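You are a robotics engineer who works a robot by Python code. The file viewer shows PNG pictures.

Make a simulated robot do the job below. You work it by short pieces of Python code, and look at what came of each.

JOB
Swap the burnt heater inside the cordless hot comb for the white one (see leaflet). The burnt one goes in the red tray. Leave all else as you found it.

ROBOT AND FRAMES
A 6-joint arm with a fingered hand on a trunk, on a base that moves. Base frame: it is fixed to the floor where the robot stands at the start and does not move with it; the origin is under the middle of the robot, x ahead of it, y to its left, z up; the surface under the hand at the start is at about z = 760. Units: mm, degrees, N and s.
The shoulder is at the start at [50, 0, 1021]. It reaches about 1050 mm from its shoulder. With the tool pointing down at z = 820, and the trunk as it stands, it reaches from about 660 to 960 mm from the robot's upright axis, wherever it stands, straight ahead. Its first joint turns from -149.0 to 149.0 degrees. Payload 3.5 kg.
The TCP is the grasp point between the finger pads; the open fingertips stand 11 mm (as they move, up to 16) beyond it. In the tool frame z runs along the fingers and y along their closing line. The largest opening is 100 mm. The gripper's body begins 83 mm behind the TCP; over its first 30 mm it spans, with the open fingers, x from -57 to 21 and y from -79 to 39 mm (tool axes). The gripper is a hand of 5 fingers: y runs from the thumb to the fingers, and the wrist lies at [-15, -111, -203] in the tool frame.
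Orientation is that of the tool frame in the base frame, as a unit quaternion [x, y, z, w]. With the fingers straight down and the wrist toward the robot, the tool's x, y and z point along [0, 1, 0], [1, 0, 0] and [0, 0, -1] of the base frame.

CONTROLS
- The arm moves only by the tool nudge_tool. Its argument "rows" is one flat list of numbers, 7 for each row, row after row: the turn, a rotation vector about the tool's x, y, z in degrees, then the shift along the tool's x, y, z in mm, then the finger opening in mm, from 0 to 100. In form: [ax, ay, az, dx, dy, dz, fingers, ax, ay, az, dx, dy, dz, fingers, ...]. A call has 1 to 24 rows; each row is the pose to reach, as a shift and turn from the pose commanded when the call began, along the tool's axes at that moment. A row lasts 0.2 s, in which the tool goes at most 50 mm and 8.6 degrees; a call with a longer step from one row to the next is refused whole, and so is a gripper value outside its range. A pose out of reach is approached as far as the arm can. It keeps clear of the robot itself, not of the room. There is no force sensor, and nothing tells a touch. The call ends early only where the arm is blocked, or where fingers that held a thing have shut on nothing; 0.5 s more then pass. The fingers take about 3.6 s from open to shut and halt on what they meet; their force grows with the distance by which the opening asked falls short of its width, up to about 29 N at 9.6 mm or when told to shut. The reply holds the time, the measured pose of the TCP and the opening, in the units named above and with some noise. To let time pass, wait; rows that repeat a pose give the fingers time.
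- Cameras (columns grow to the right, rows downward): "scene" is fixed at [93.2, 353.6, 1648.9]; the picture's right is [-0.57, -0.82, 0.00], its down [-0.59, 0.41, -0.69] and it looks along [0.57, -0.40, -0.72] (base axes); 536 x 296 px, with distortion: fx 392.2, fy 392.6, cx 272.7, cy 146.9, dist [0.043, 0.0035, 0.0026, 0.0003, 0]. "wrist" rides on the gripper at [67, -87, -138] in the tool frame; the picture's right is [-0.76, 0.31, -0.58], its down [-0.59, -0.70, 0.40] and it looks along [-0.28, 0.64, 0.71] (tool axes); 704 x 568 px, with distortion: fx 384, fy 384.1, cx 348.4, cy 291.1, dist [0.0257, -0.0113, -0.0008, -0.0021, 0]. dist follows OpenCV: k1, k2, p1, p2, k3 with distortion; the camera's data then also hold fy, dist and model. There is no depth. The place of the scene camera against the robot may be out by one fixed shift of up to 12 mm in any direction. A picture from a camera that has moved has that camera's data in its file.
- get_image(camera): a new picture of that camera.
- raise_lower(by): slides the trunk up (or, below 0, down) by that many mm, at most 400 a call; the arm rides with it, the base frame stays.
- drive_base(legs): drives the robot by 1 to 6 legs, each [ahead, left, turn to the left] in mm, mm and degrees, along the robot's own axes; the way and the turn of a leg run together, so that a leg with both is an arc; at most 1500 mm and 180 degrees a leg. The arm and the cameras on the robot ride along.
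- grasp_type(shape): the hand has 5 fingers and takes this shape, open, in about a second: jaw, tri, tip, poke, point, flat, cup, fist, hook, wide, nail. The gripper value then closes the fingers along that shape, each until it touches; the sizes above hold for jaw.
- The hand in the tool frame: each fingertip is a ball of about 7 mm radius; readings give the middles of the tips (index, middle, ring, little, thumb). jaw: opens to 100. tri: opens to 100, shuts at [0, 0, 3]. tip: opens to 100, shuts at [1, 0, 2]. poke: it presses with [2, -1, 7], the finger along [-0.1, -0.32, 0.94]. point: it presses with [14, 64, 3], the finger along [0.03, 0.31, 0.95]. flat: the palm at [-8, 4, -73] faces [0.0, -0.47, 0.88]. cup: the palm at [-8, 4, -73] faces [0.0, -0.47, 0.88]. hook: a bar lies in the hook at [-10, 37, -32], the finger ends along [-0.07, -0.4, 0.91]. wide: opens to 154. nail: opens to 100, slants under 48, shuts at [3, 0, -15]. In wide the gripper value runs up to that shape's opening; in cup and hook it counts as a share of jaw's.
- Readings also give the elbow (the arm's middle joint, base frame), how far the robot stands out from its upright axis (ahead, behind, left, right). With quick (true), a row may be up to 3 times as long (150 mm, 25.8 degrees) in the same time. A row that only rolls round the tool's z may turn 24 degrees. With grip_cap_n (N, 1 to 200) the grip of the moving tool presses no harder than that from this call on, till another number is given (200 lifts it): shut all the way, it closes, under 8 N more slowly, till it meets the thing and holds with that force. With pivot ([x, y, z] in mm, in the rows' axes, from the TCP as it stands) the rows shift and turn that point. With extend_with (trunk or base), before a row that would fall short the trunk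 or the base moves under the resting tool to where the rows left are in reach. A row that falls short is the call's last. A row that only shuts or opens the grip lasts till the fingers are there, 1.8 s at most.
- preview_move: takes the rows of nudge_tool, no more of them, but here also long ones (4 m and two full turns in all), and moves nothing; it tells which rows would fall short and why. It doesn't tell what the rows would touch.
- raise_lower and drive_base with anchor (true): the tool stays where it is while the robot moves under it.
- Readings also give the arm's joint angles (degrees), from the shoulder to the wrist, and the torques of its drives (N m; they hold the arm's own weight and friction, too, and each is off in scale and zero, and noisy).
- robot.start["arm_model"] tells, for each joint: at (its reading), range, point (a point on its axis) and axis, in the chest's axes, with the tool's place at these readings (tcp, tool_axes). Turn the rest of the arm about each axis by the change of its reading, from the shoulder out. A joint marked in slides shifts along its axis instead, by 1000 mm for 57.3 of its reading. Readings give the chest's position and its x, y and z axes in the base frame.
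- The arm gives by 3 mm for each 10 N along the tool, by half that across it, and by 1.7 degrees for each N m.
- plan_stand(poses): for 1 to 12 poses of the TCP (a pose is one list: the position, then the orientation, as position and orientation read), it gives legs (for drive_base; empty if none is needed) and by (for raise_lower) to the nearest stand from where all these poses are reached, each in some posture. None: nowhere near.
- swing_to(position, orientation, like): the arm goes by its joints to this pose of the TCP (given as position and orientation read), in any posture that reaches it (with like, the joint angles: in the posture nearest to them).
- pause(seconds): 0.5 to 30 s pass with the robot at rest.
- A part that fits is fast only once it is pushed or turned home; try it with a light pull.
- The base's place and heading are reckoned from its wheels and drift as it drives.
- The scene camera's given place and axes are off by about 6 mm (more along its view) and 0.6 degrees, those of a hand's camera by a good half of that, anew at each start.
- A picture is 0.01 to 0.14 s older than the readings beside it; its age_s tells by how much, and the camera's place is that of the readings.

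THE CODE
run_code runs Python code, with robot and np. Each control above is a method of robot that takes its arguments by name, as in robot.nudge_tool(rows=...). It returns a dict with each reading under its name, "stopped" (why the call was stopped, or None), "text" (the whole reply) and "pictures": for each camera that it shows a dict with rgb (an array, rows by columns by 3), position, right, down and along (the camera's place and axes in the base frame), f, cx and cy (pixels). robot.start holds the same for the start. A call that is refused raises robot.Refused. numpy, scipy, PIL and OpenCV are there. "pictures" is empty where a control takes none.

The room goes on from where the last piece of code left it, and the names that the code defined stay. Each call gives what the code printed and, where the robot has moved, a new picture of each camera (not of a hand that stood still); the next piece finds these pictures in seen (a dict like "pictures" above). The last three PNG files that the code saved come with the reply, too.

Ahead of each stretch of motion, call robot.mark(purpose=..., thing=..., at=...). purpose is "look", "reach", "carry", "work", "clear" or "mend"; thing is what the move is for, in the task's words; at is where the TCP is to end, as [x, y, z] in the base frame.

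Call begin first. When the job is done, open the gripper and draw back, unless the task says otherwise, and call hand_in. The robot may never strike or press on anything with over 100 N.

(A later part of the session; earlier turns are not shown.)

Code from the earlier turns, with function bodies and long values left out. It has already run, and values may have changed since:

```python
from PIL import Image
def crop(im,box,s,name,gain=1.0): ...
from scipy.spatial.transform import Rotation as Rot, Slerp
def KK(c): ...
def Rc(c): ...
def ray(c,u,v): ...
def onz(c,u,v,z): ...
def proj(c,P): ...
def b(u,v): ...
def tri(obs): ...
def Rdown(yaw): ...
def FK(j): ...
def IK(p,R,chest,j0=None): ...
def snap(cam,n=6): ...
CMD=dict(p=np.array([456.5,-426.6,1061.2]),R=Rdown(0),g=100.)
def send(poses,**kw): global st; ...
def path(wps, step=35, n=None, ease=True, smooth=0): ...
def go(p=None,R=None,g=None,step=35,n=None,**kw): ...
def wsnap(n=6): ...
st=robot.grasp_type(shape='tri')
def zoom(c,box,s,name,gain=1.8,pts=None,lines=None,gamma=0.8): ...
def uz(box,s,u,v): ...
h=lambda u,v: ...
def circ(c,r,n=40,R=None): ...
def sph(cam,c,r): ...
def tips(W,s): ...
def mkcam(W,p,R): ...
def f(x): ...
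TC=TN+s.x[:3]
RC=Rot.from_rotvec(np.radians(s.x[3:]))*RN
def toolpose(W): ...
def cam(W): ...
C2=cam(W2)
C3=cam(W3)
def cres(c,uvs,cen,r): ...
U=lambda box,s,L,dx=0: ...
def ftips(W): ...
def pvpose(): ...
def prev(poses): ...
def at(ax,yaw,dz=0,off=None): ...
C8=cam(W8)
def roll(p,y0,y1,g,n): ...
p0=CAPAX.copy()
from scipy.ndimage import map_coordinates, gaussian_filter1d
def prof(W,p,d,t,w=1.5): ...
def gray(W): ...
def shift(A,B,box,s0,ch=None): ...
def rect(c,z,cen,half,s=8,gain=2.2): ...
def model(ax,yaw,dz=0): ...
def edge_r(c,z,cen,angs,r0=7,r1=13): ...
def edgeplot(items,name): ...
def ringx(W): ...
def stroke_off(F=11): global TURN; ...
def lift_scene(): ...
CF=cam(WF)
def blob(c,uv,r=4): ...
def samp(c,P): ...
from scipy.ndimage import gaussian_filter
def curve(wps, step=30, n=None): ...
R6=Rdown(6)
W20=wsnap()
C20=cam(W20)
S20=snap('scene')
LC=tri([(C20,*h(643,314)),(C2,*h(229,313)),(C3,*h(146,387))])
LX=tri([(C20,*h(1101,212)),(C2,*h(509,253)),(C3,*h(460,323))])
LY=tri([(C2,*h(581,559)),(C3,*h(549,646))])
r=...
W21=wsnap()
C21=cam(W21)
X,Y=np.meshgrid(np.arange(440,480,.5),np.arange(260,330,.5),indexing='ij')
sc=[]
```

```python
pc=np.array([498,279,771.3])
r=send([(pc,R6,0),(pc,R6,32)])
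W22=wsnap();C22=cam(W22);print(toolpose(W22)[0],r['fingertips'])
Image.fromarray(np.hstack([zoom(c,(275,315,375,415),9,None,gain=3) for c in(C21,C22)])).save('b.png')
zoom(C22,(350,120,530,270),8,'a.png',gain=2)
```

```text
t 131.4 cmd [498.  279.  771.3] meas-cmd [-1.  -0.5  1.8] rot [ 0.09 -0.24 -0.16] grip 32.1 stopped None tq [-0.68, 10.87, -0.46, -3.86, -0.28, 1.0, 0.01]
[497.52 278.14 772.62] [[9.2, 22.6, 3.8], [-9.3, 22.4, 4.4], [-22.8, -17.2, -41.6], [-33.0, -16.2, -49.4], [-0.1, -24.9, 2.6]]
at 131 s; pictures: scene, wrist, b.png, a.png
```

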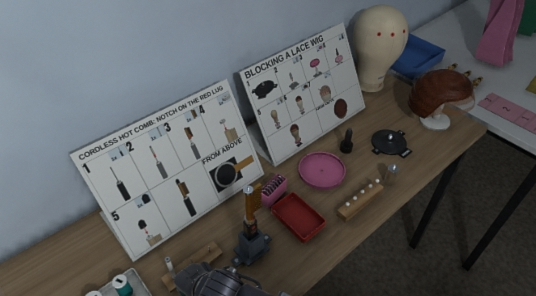

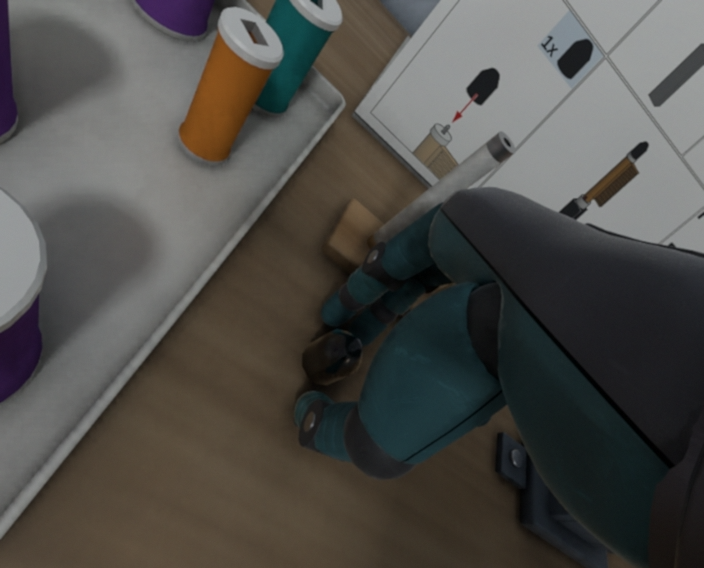

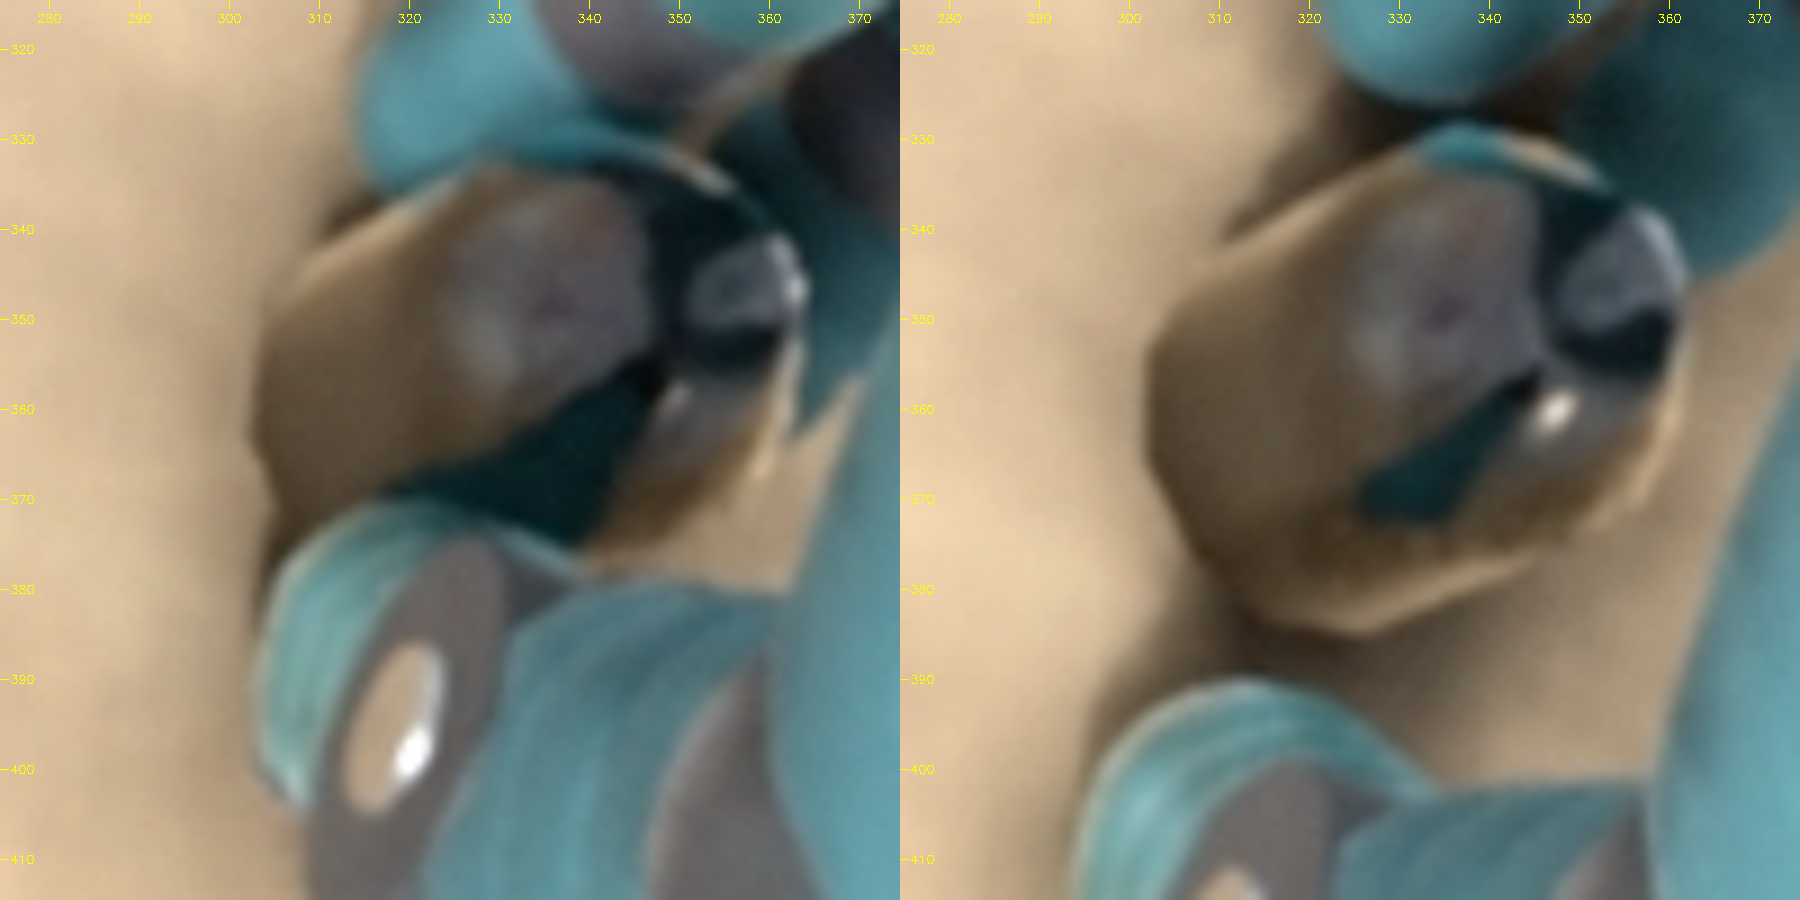

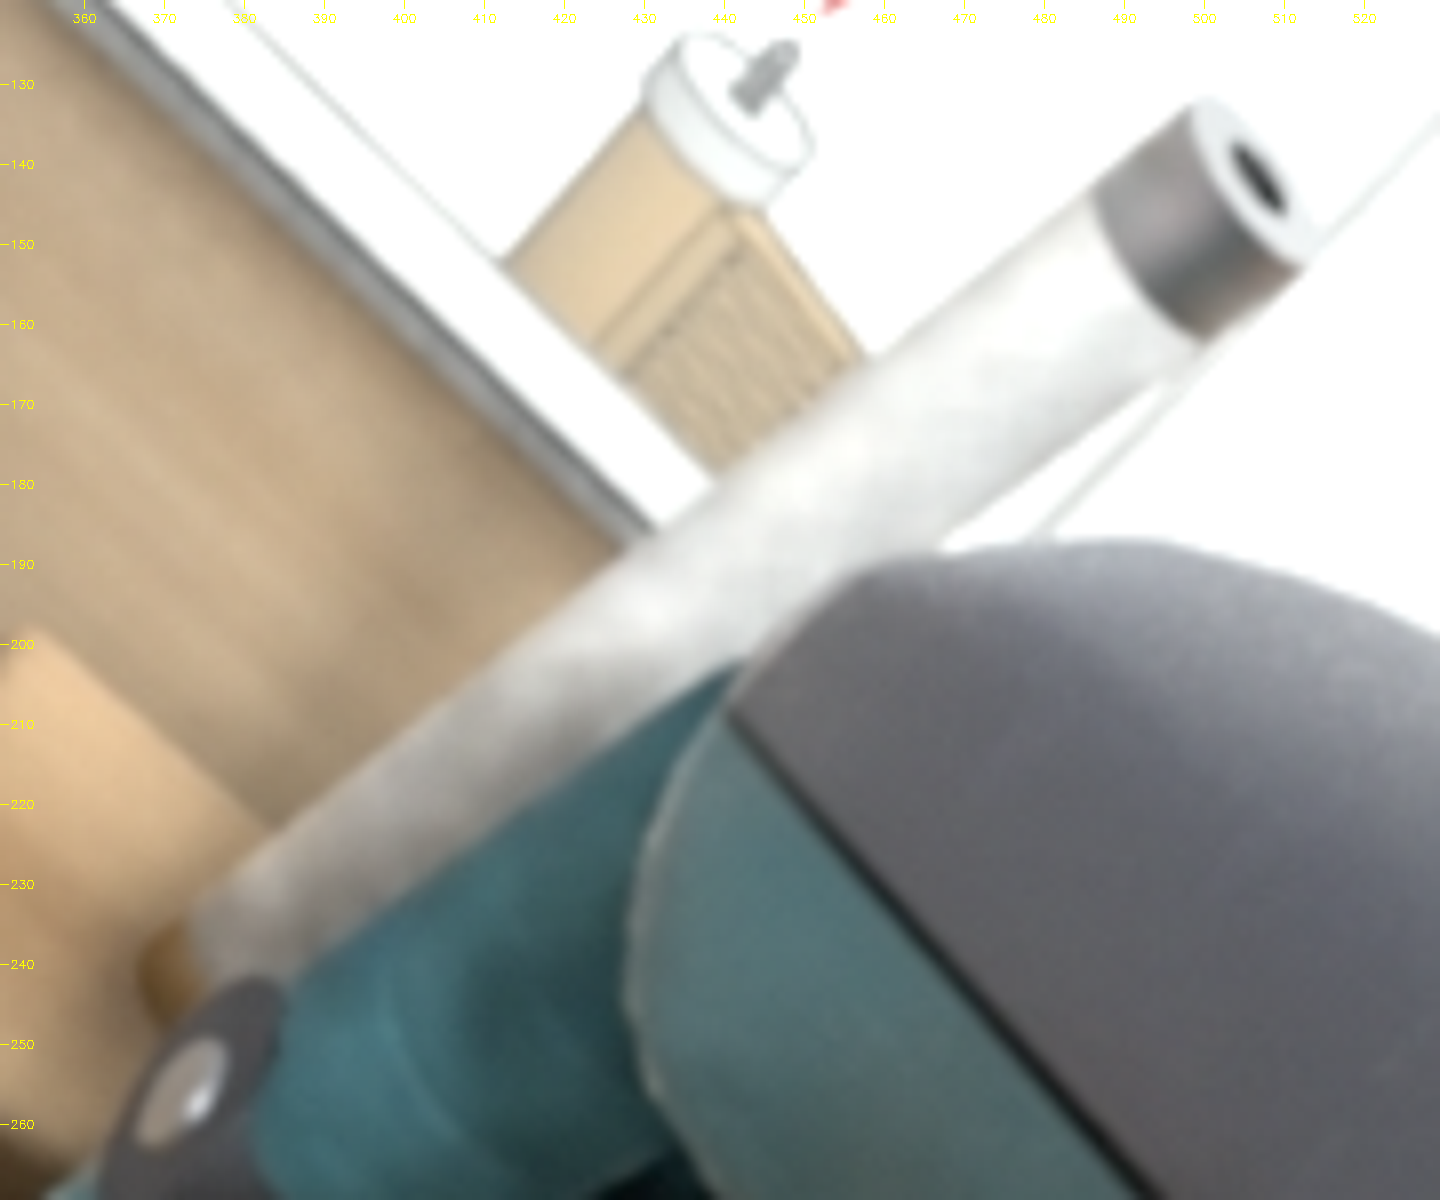

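```python
robot.mark(purpose='reach',thing='steel ring of the hot comb',at=[534,101,1007.5])
r=send(curve([([498,279,850],R6,32),([510,220,1020],R6,34),([530,125,1056],R6,34),([533.6,101,1048],R6,34),([533.6,101,1026],R6,34)],step=25))
W23=wsnap();C23=cam(W23);print(toolpose(W23)[0],r['fingertips'])
L=[circ([534,100.7,z],r) for z,r in((908,12.5),(1000,10.3),(1005.5,10.3),(1013,2))]
Image.fromarray(np.hstack([zoom(C23,(270,320,360,410),10,None,lines=L),zoom(C23,(270,320,360,410),10,None,gain=1.3)])).save('a.png')
```

```text
t 135.2 cmd [ 533.6  101.  1026. ] meas-cmd [ 0.9 -1.7 -1.9] rot [ 0.09 -0.24 -0.16] grip 32.9 stopped None tq [-0.26, 10.28, 0.04, 13.97, -0.01, 1.21, 0.04]
[ 534.83   98.71 1024.85] [[9.0, 24.5, 4.5], [-9.2, 23.7, 4.0], [-23.4, -16.3, -41.4], [-33.2, -15.4, -48.4], [-0.1, -24.9, 2.6]]
at 135 s; pictures: scene, wrist, a.png
```

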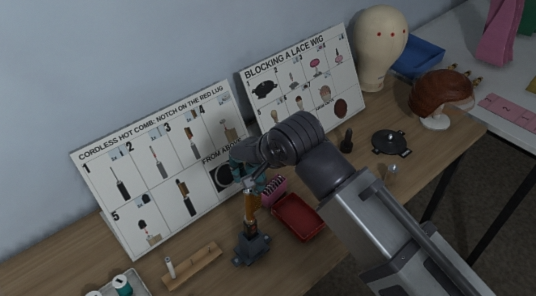

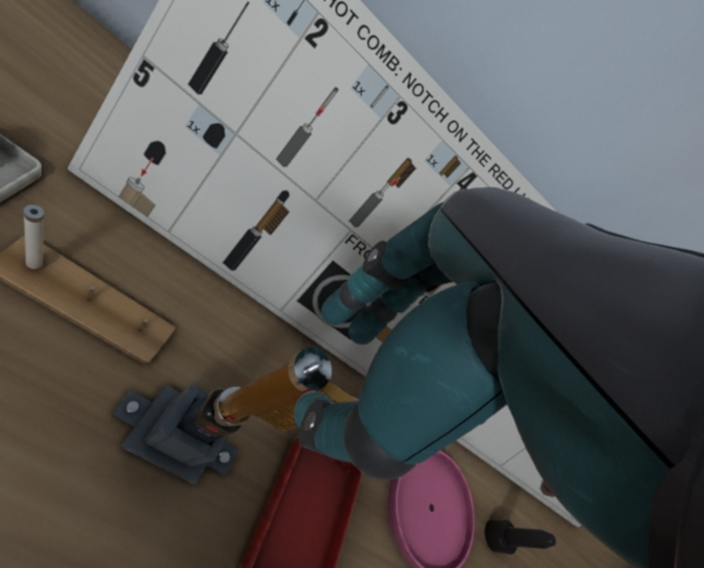

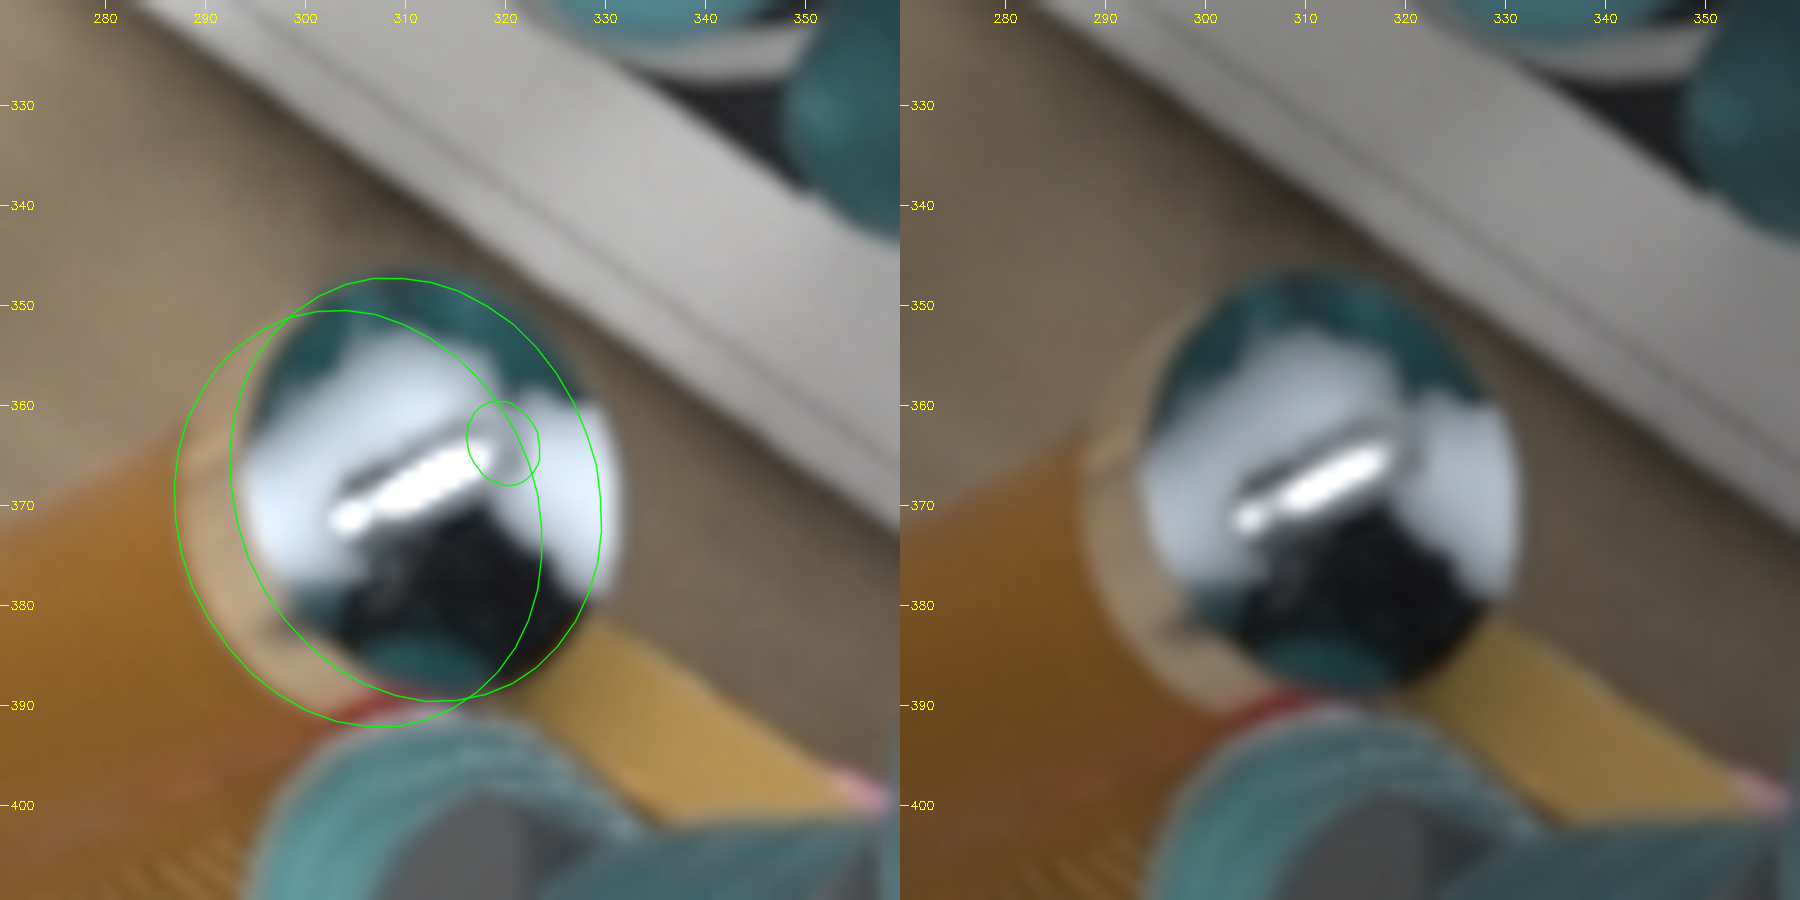

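```python
def slow(p,R=None,g=None,n=5,**kw):
    p=np.array(p,float);R=CMD['R'] if R is None else R;g=CMD['g'] if g is None else g
    u=np.arange(1,n+1)/n;u=np.sin(u*np.pi/2)**1.5;sl=Slerp([0,1],Rot.concatenate([CMD['R'],R]))
    return [(CMD['p']+(p-CMD['p'])*x,sl(min(x,1)),g) for x in u]
def look(n=6):
    W=wsnap(n);C=cam(W);C['tcp'],C['R']=toolpose(W);print('tcp',C['tcp'],'err',C['tcp']-CMD['p'],st['fingertips'][:2],st['fingertips'][4]);ALL.append(C);return C
def tc(C): return mkcam(C,TC,RC)
ALL=[]
r=send(slow([534.3,100.8,1007.3]))
C24=look()
L=[circ([534.9,100.5,z],r) for z,r in((908,12.5),(1000,10.3),(1005.5,10.3),(1012,2))]
Image.fromarray(np.hstack([zoom(C24,(290,305,380,410),10,None,lines=L),zoom(C24,(290,305,380,410),10,None,gain=1.3)])).save('a.png')
```

```text
t 136.7 cmd [ 534.3  100.8 1007.3] meas-cmd [ 0.7 -1.9  0.9] rot [ 0.09 -0.24 -0.16] grip 32.9 stopped None tq [-0.53, 11.03, -0.7, 12.08, 0.02, 1.01, 0.05]
tcp [ 535.05   99.46 1007.96] err [ 0.75 -1.34  0.66] [[9.0, 24.5, 4.5], [-9.2, 23.7, 4.0]] [-0.1, -24.9, 2.6]
at 137 s; pictures: scene, wrist, a.png
```

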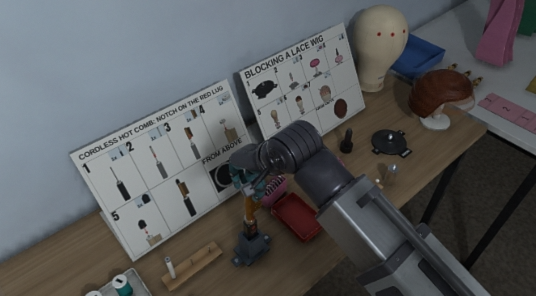

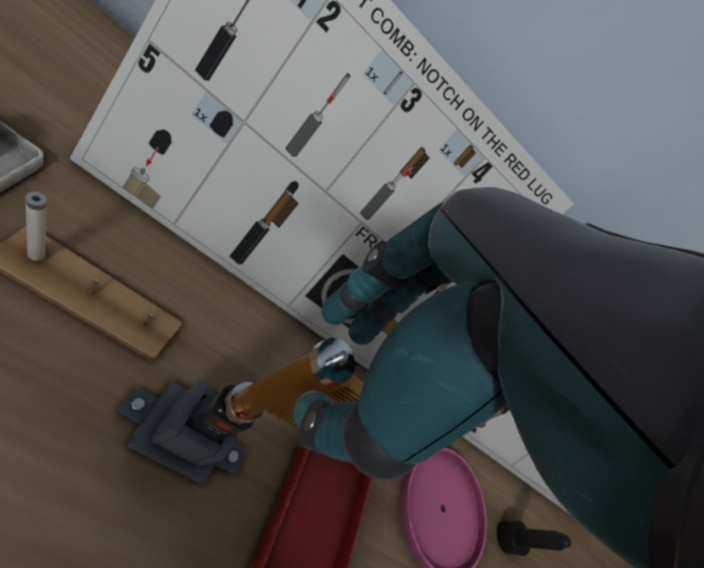

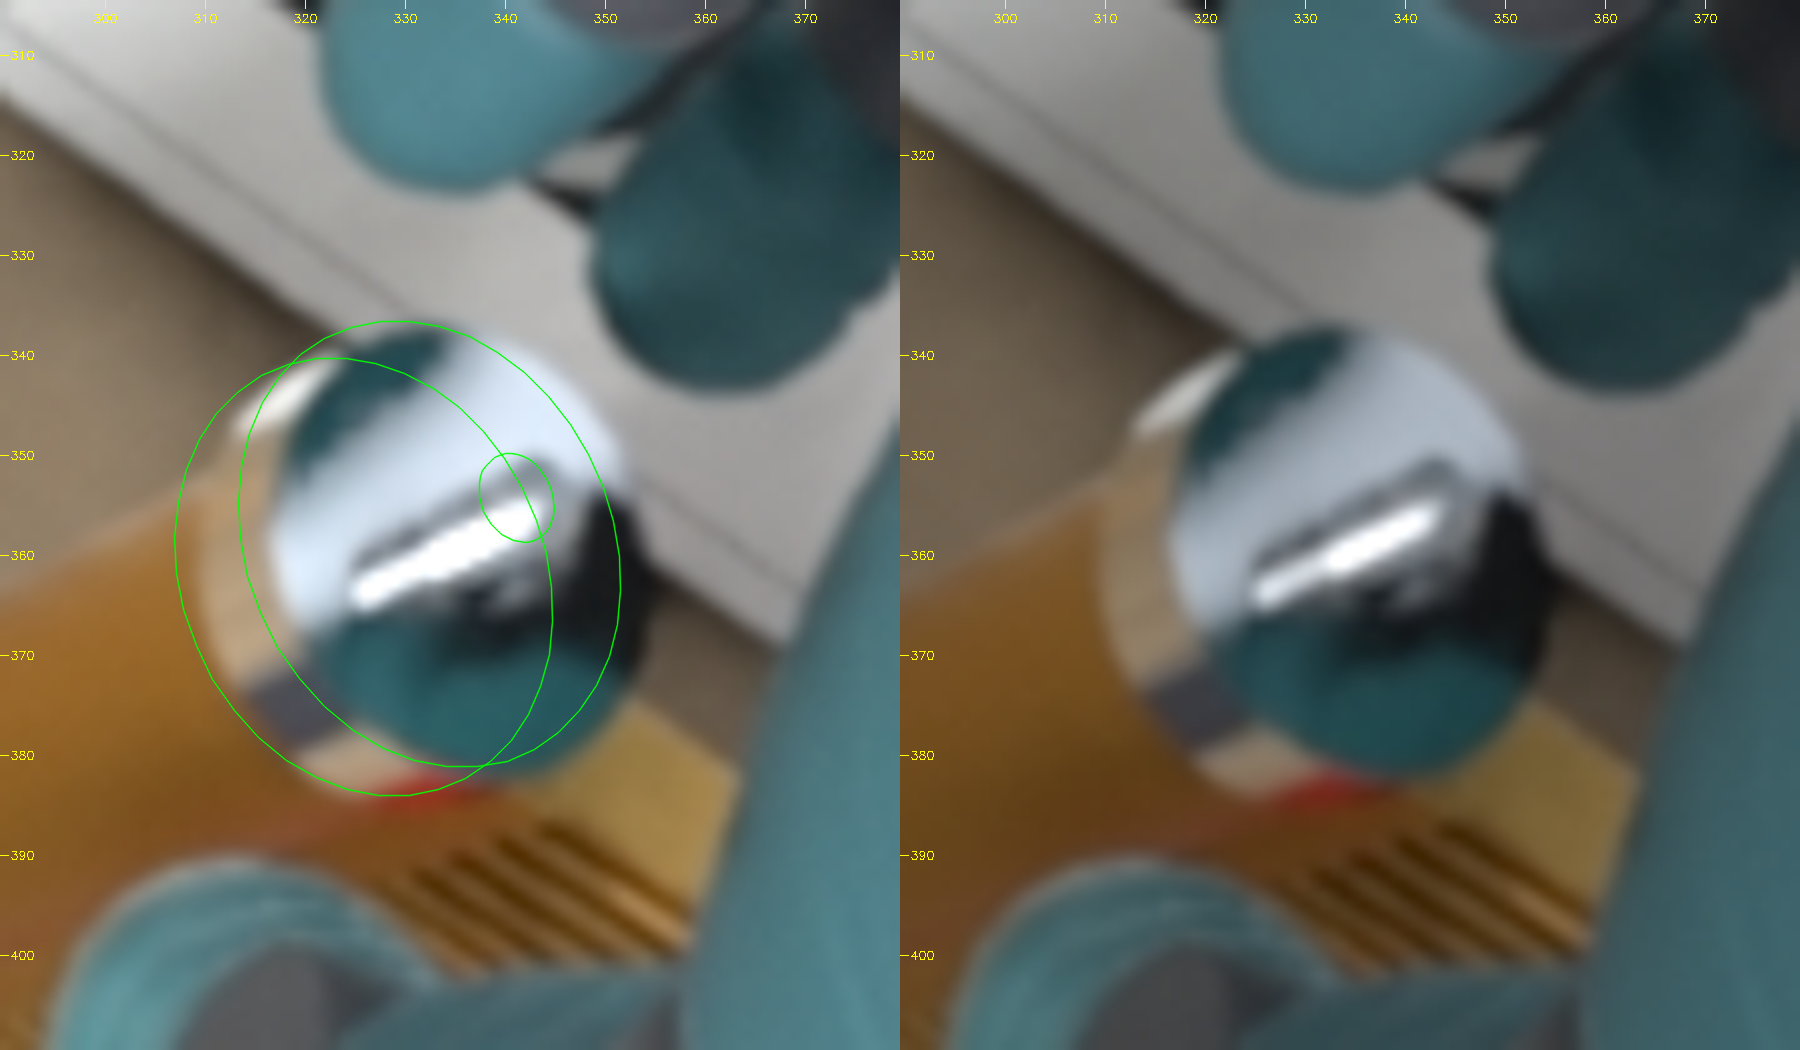

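```python
TT=tc(C24)
for z in(1.5,2.5,3.5):print(onz(TT,335.3,360,z))
r=send([(CMD['p'],R6,0)],grip_cap_n=6)
C25=look()
Image.fromarray(np.hstack([zoom(c,(290,305,380,410),10,None,gain=1.6) for c in(C24,C25)])).save('a.png')
```

```text
[ 0.14 -0.68  1.5 ]
[-0.32 -0.05  2.5 ]
[-0.77  0.59  3.5 ]
t 138.4 cmd [ 534.3  100.8 1007.3] meas-cmd [ 0.8 -1.8  0.9] rot [ 0.09 -0.24 -0.16] grip 12.6 stopped None tq [0.61, 10.0, -0.51, 12.79, -0.14, 1.12, 0.07]
tcp [ 535.16   99.56 1007.91] err [ 0.86 -1.24  0.61] [[9.7, 9.4, 3.4], [-9.7, 12.2, 4.9]] [-0.2, -16.6, 2.5]
at 138 s; pictures: scene, wrist, a.png
```

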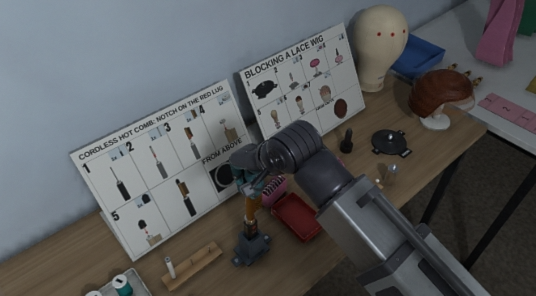

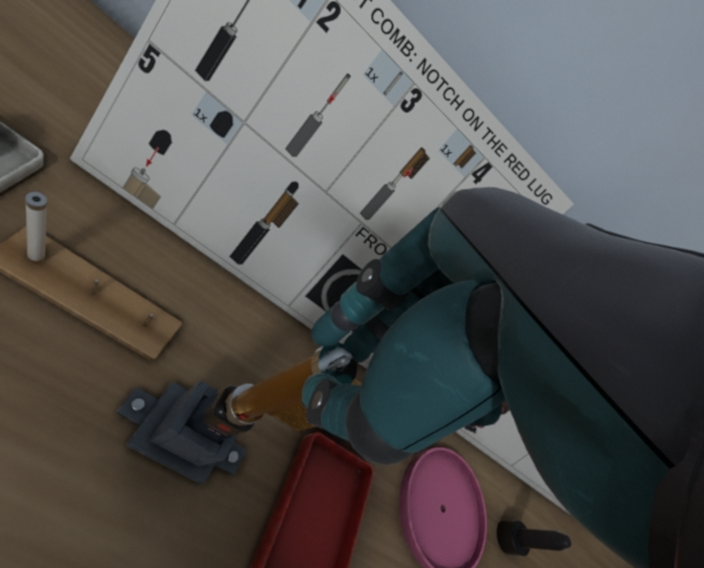

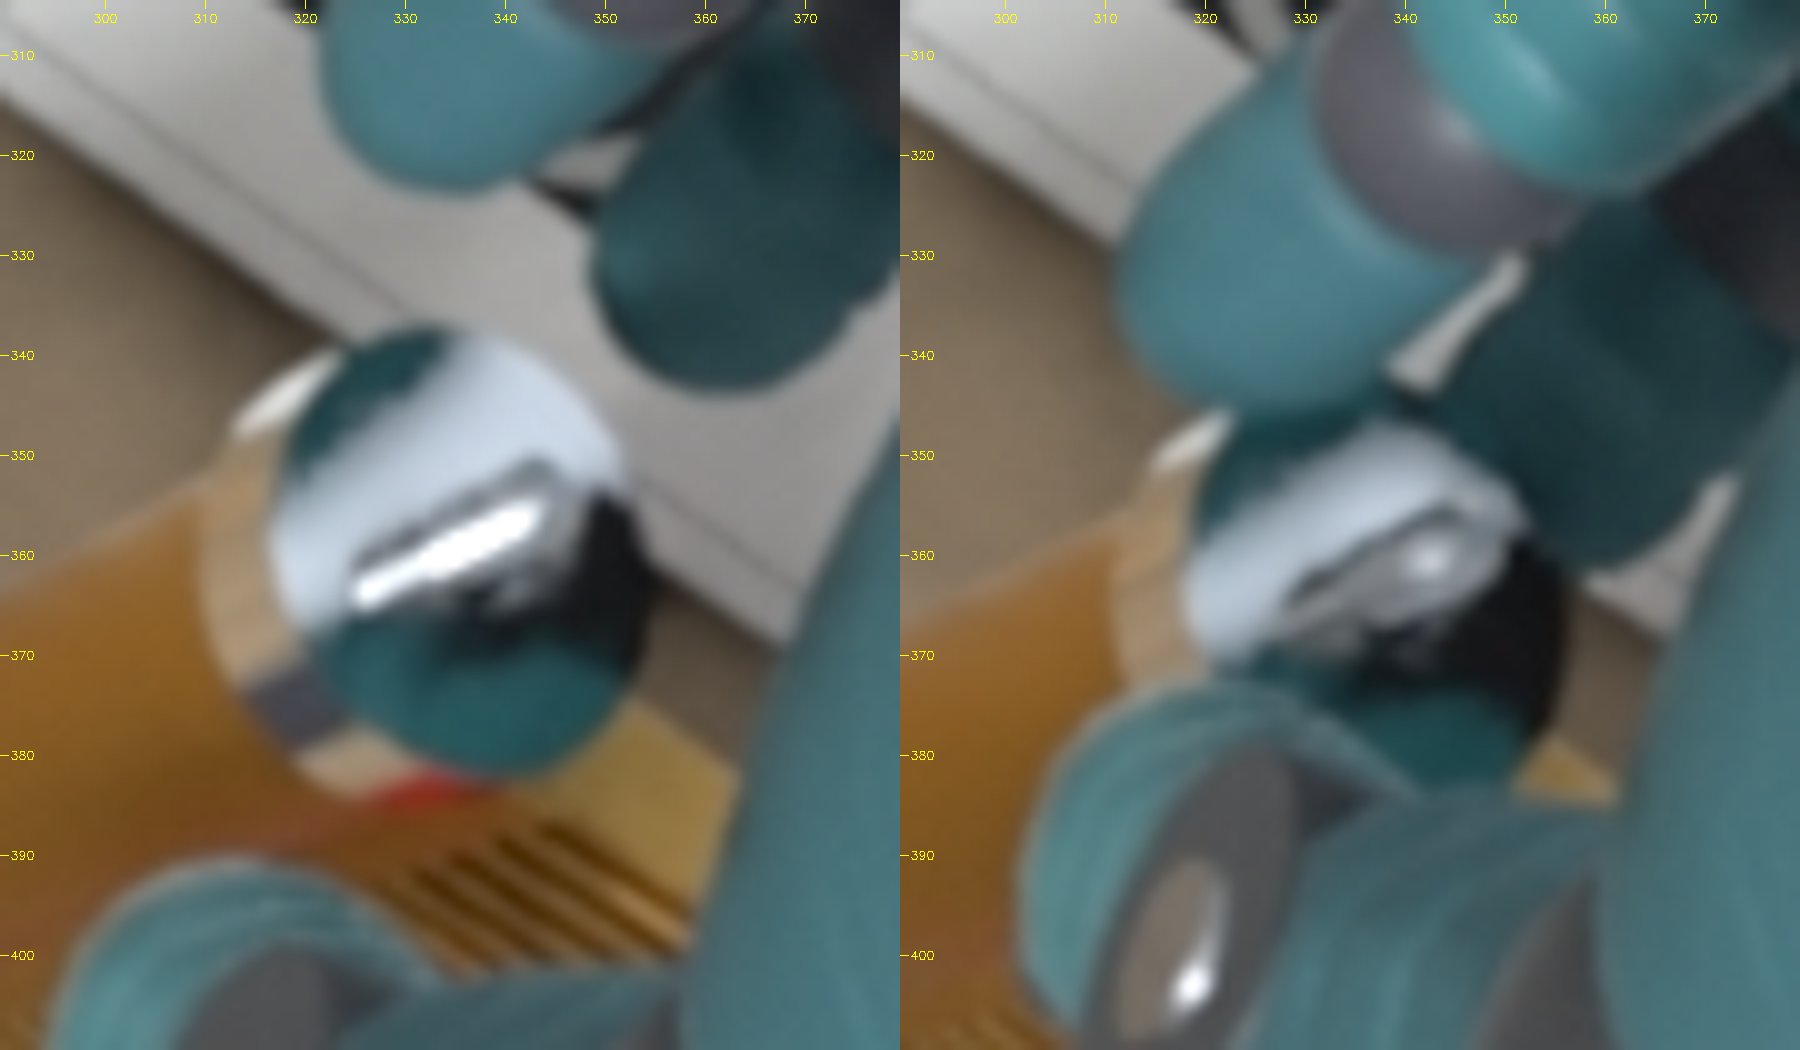

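```python
robot.mark(purpose='carry',thing='steel ring of the hot comb (lift off, set aside)',at=[535.3,101.3,1030])
r=send([(np.array([535.3,101.3,z]),R6,0) for z in(1009,1013,1018,1024,1030)])
C26=look()
Image.fromarray(np.hstack([zoom(c,(275,305,375,410),9,None,gain=1.6) for c in(C25,C26)])).save('a.png')
```

```text
t 139.8 cmd [ 535.3  101.3 1030. ] meas-cmd [-0.4  0.7  0.3] rot [ 0.09 -0.24 -0.16] grip 11.1 stopped None tq [-0.19, 10.7, -0.58, 13.81, 0.03, 1.08, 0.04]
tcp [ 534.3   101.47 1029.72] err [-1.    0.17 -0.28] [[9.2, 8.6, 3.0], [-8.2, 13.3, 3.9]] [-0.5, -16.1, 3.3]
at 140 s; pictures: scene, wrist, a.png
```

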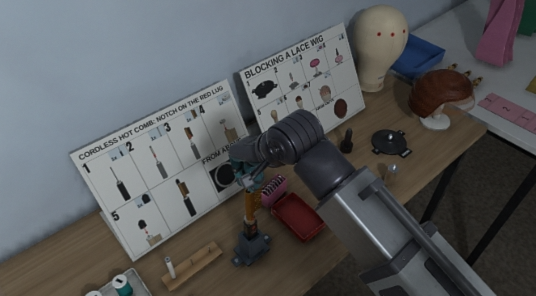

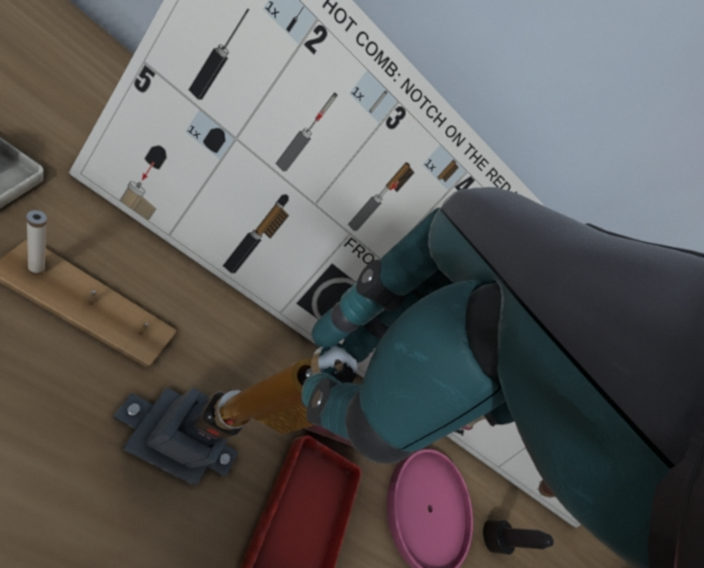

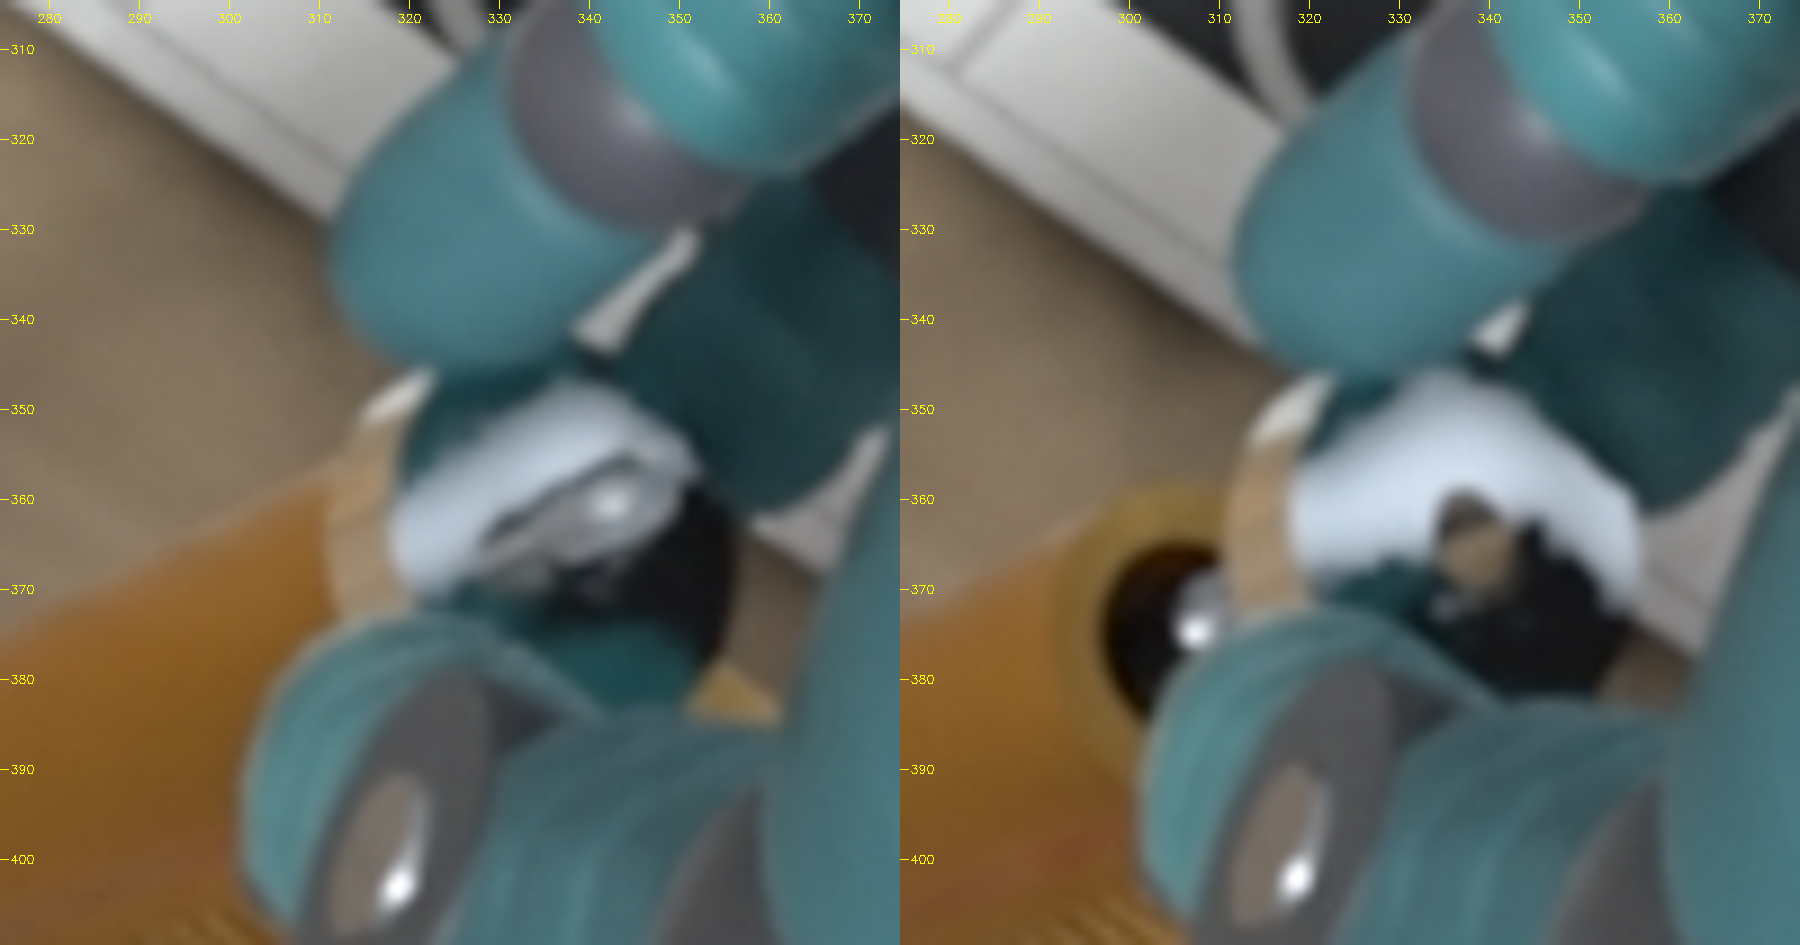

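```python
robot.mark(purpose='carry',thing='steel ring of the hot comb (set aside)',at=[495,226,771])
r=send(curve([([535,106,1044],R6,0),([515,195,1030],R6,0),([495,226,930],R6,0),([495,226,786],R6,0)],step=24)+[(np.array([495,226,z]),R6,0) for z in(780,776,773,771.5,770.5)])
C27=look()
Image.fromarray(np.hstack([zoom(c,(275,305,375,410),9,None,gain=2.5) for c in(C26,C27)])).save('a.png')
```

```text
t 144.0 cmd [495.  226.  770.5] meas-cmd [ 0.3 -1.2  1.6] rot [ 0.09 -0.24 -0.16] grip 11.7 stopped None tq [0.58, 7.48, -0.24, -3.95, -0.12, 0.06, -0.03]
tcp [495.65 224.76 772.5 ] err [ 0.65 -1.24  2.  ] [[8.2, 10.1, 1.7], [-8.2, 13.3, 3.9]] [1.3, -15.8, 2.2]
at 144 s; pictures: scene, wrist, a.png
```

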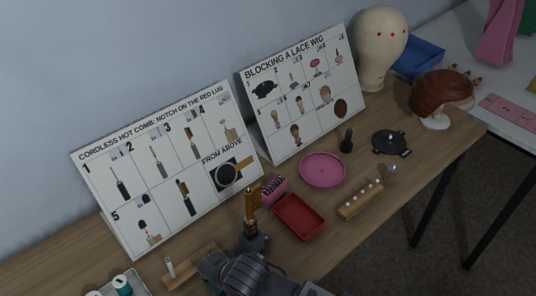

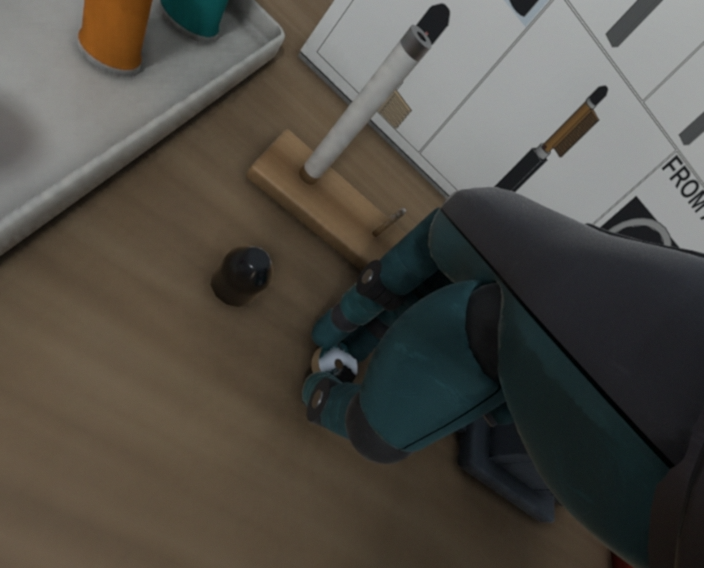

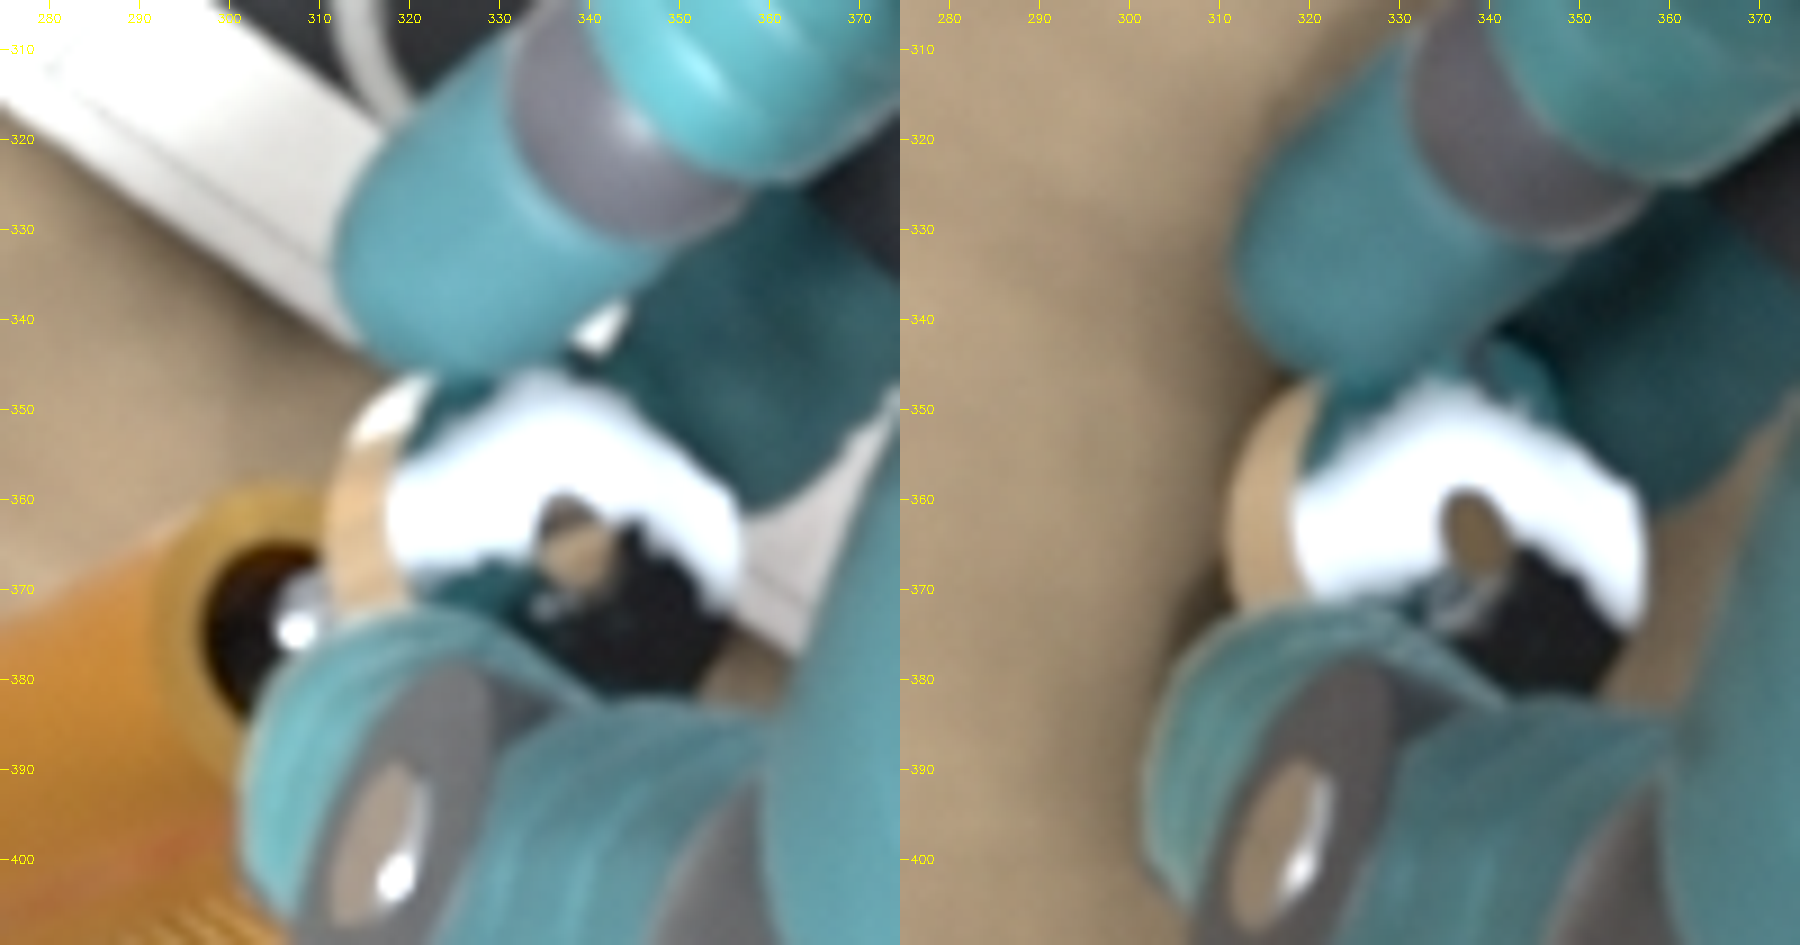

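```python
robot.mark(purpose='clear',thing='steel ring of the hot comb',at=[495,226,772])
pr=np.array([495,226,771.8])
r=send([(pr,R6,0),(pr,R6,32)])
C28=look()
Image.fromarray(np.hstack([zoom(c,(275,305,375,410),9,None,gain=2.5) for c in(C27,C28)])).save('a.png')
zoom(C28,(240,10,450,260),5,'b.png',gain=2)
```

```text
t 146.0 cmd [495.  226.  771.8] meas-cmd [ 0.2 -1.1  0. ] rot [ 0.09 -0.08 -0.16] grip 35.5 stopped None tq [0.29, 10.24, -0.88, -3.55, -0.23, 1.11, 0.02]
tcp [495.43 224.24 772.15] err [ 0.43 -1.76  0.35] [[8.4, 19.2, 3.1], [-8.6, 24.4, 2.4]] [-0.3, -20.2, 1.1]
at 146 s; pictures: scene, wrist, a.png, b.png
```

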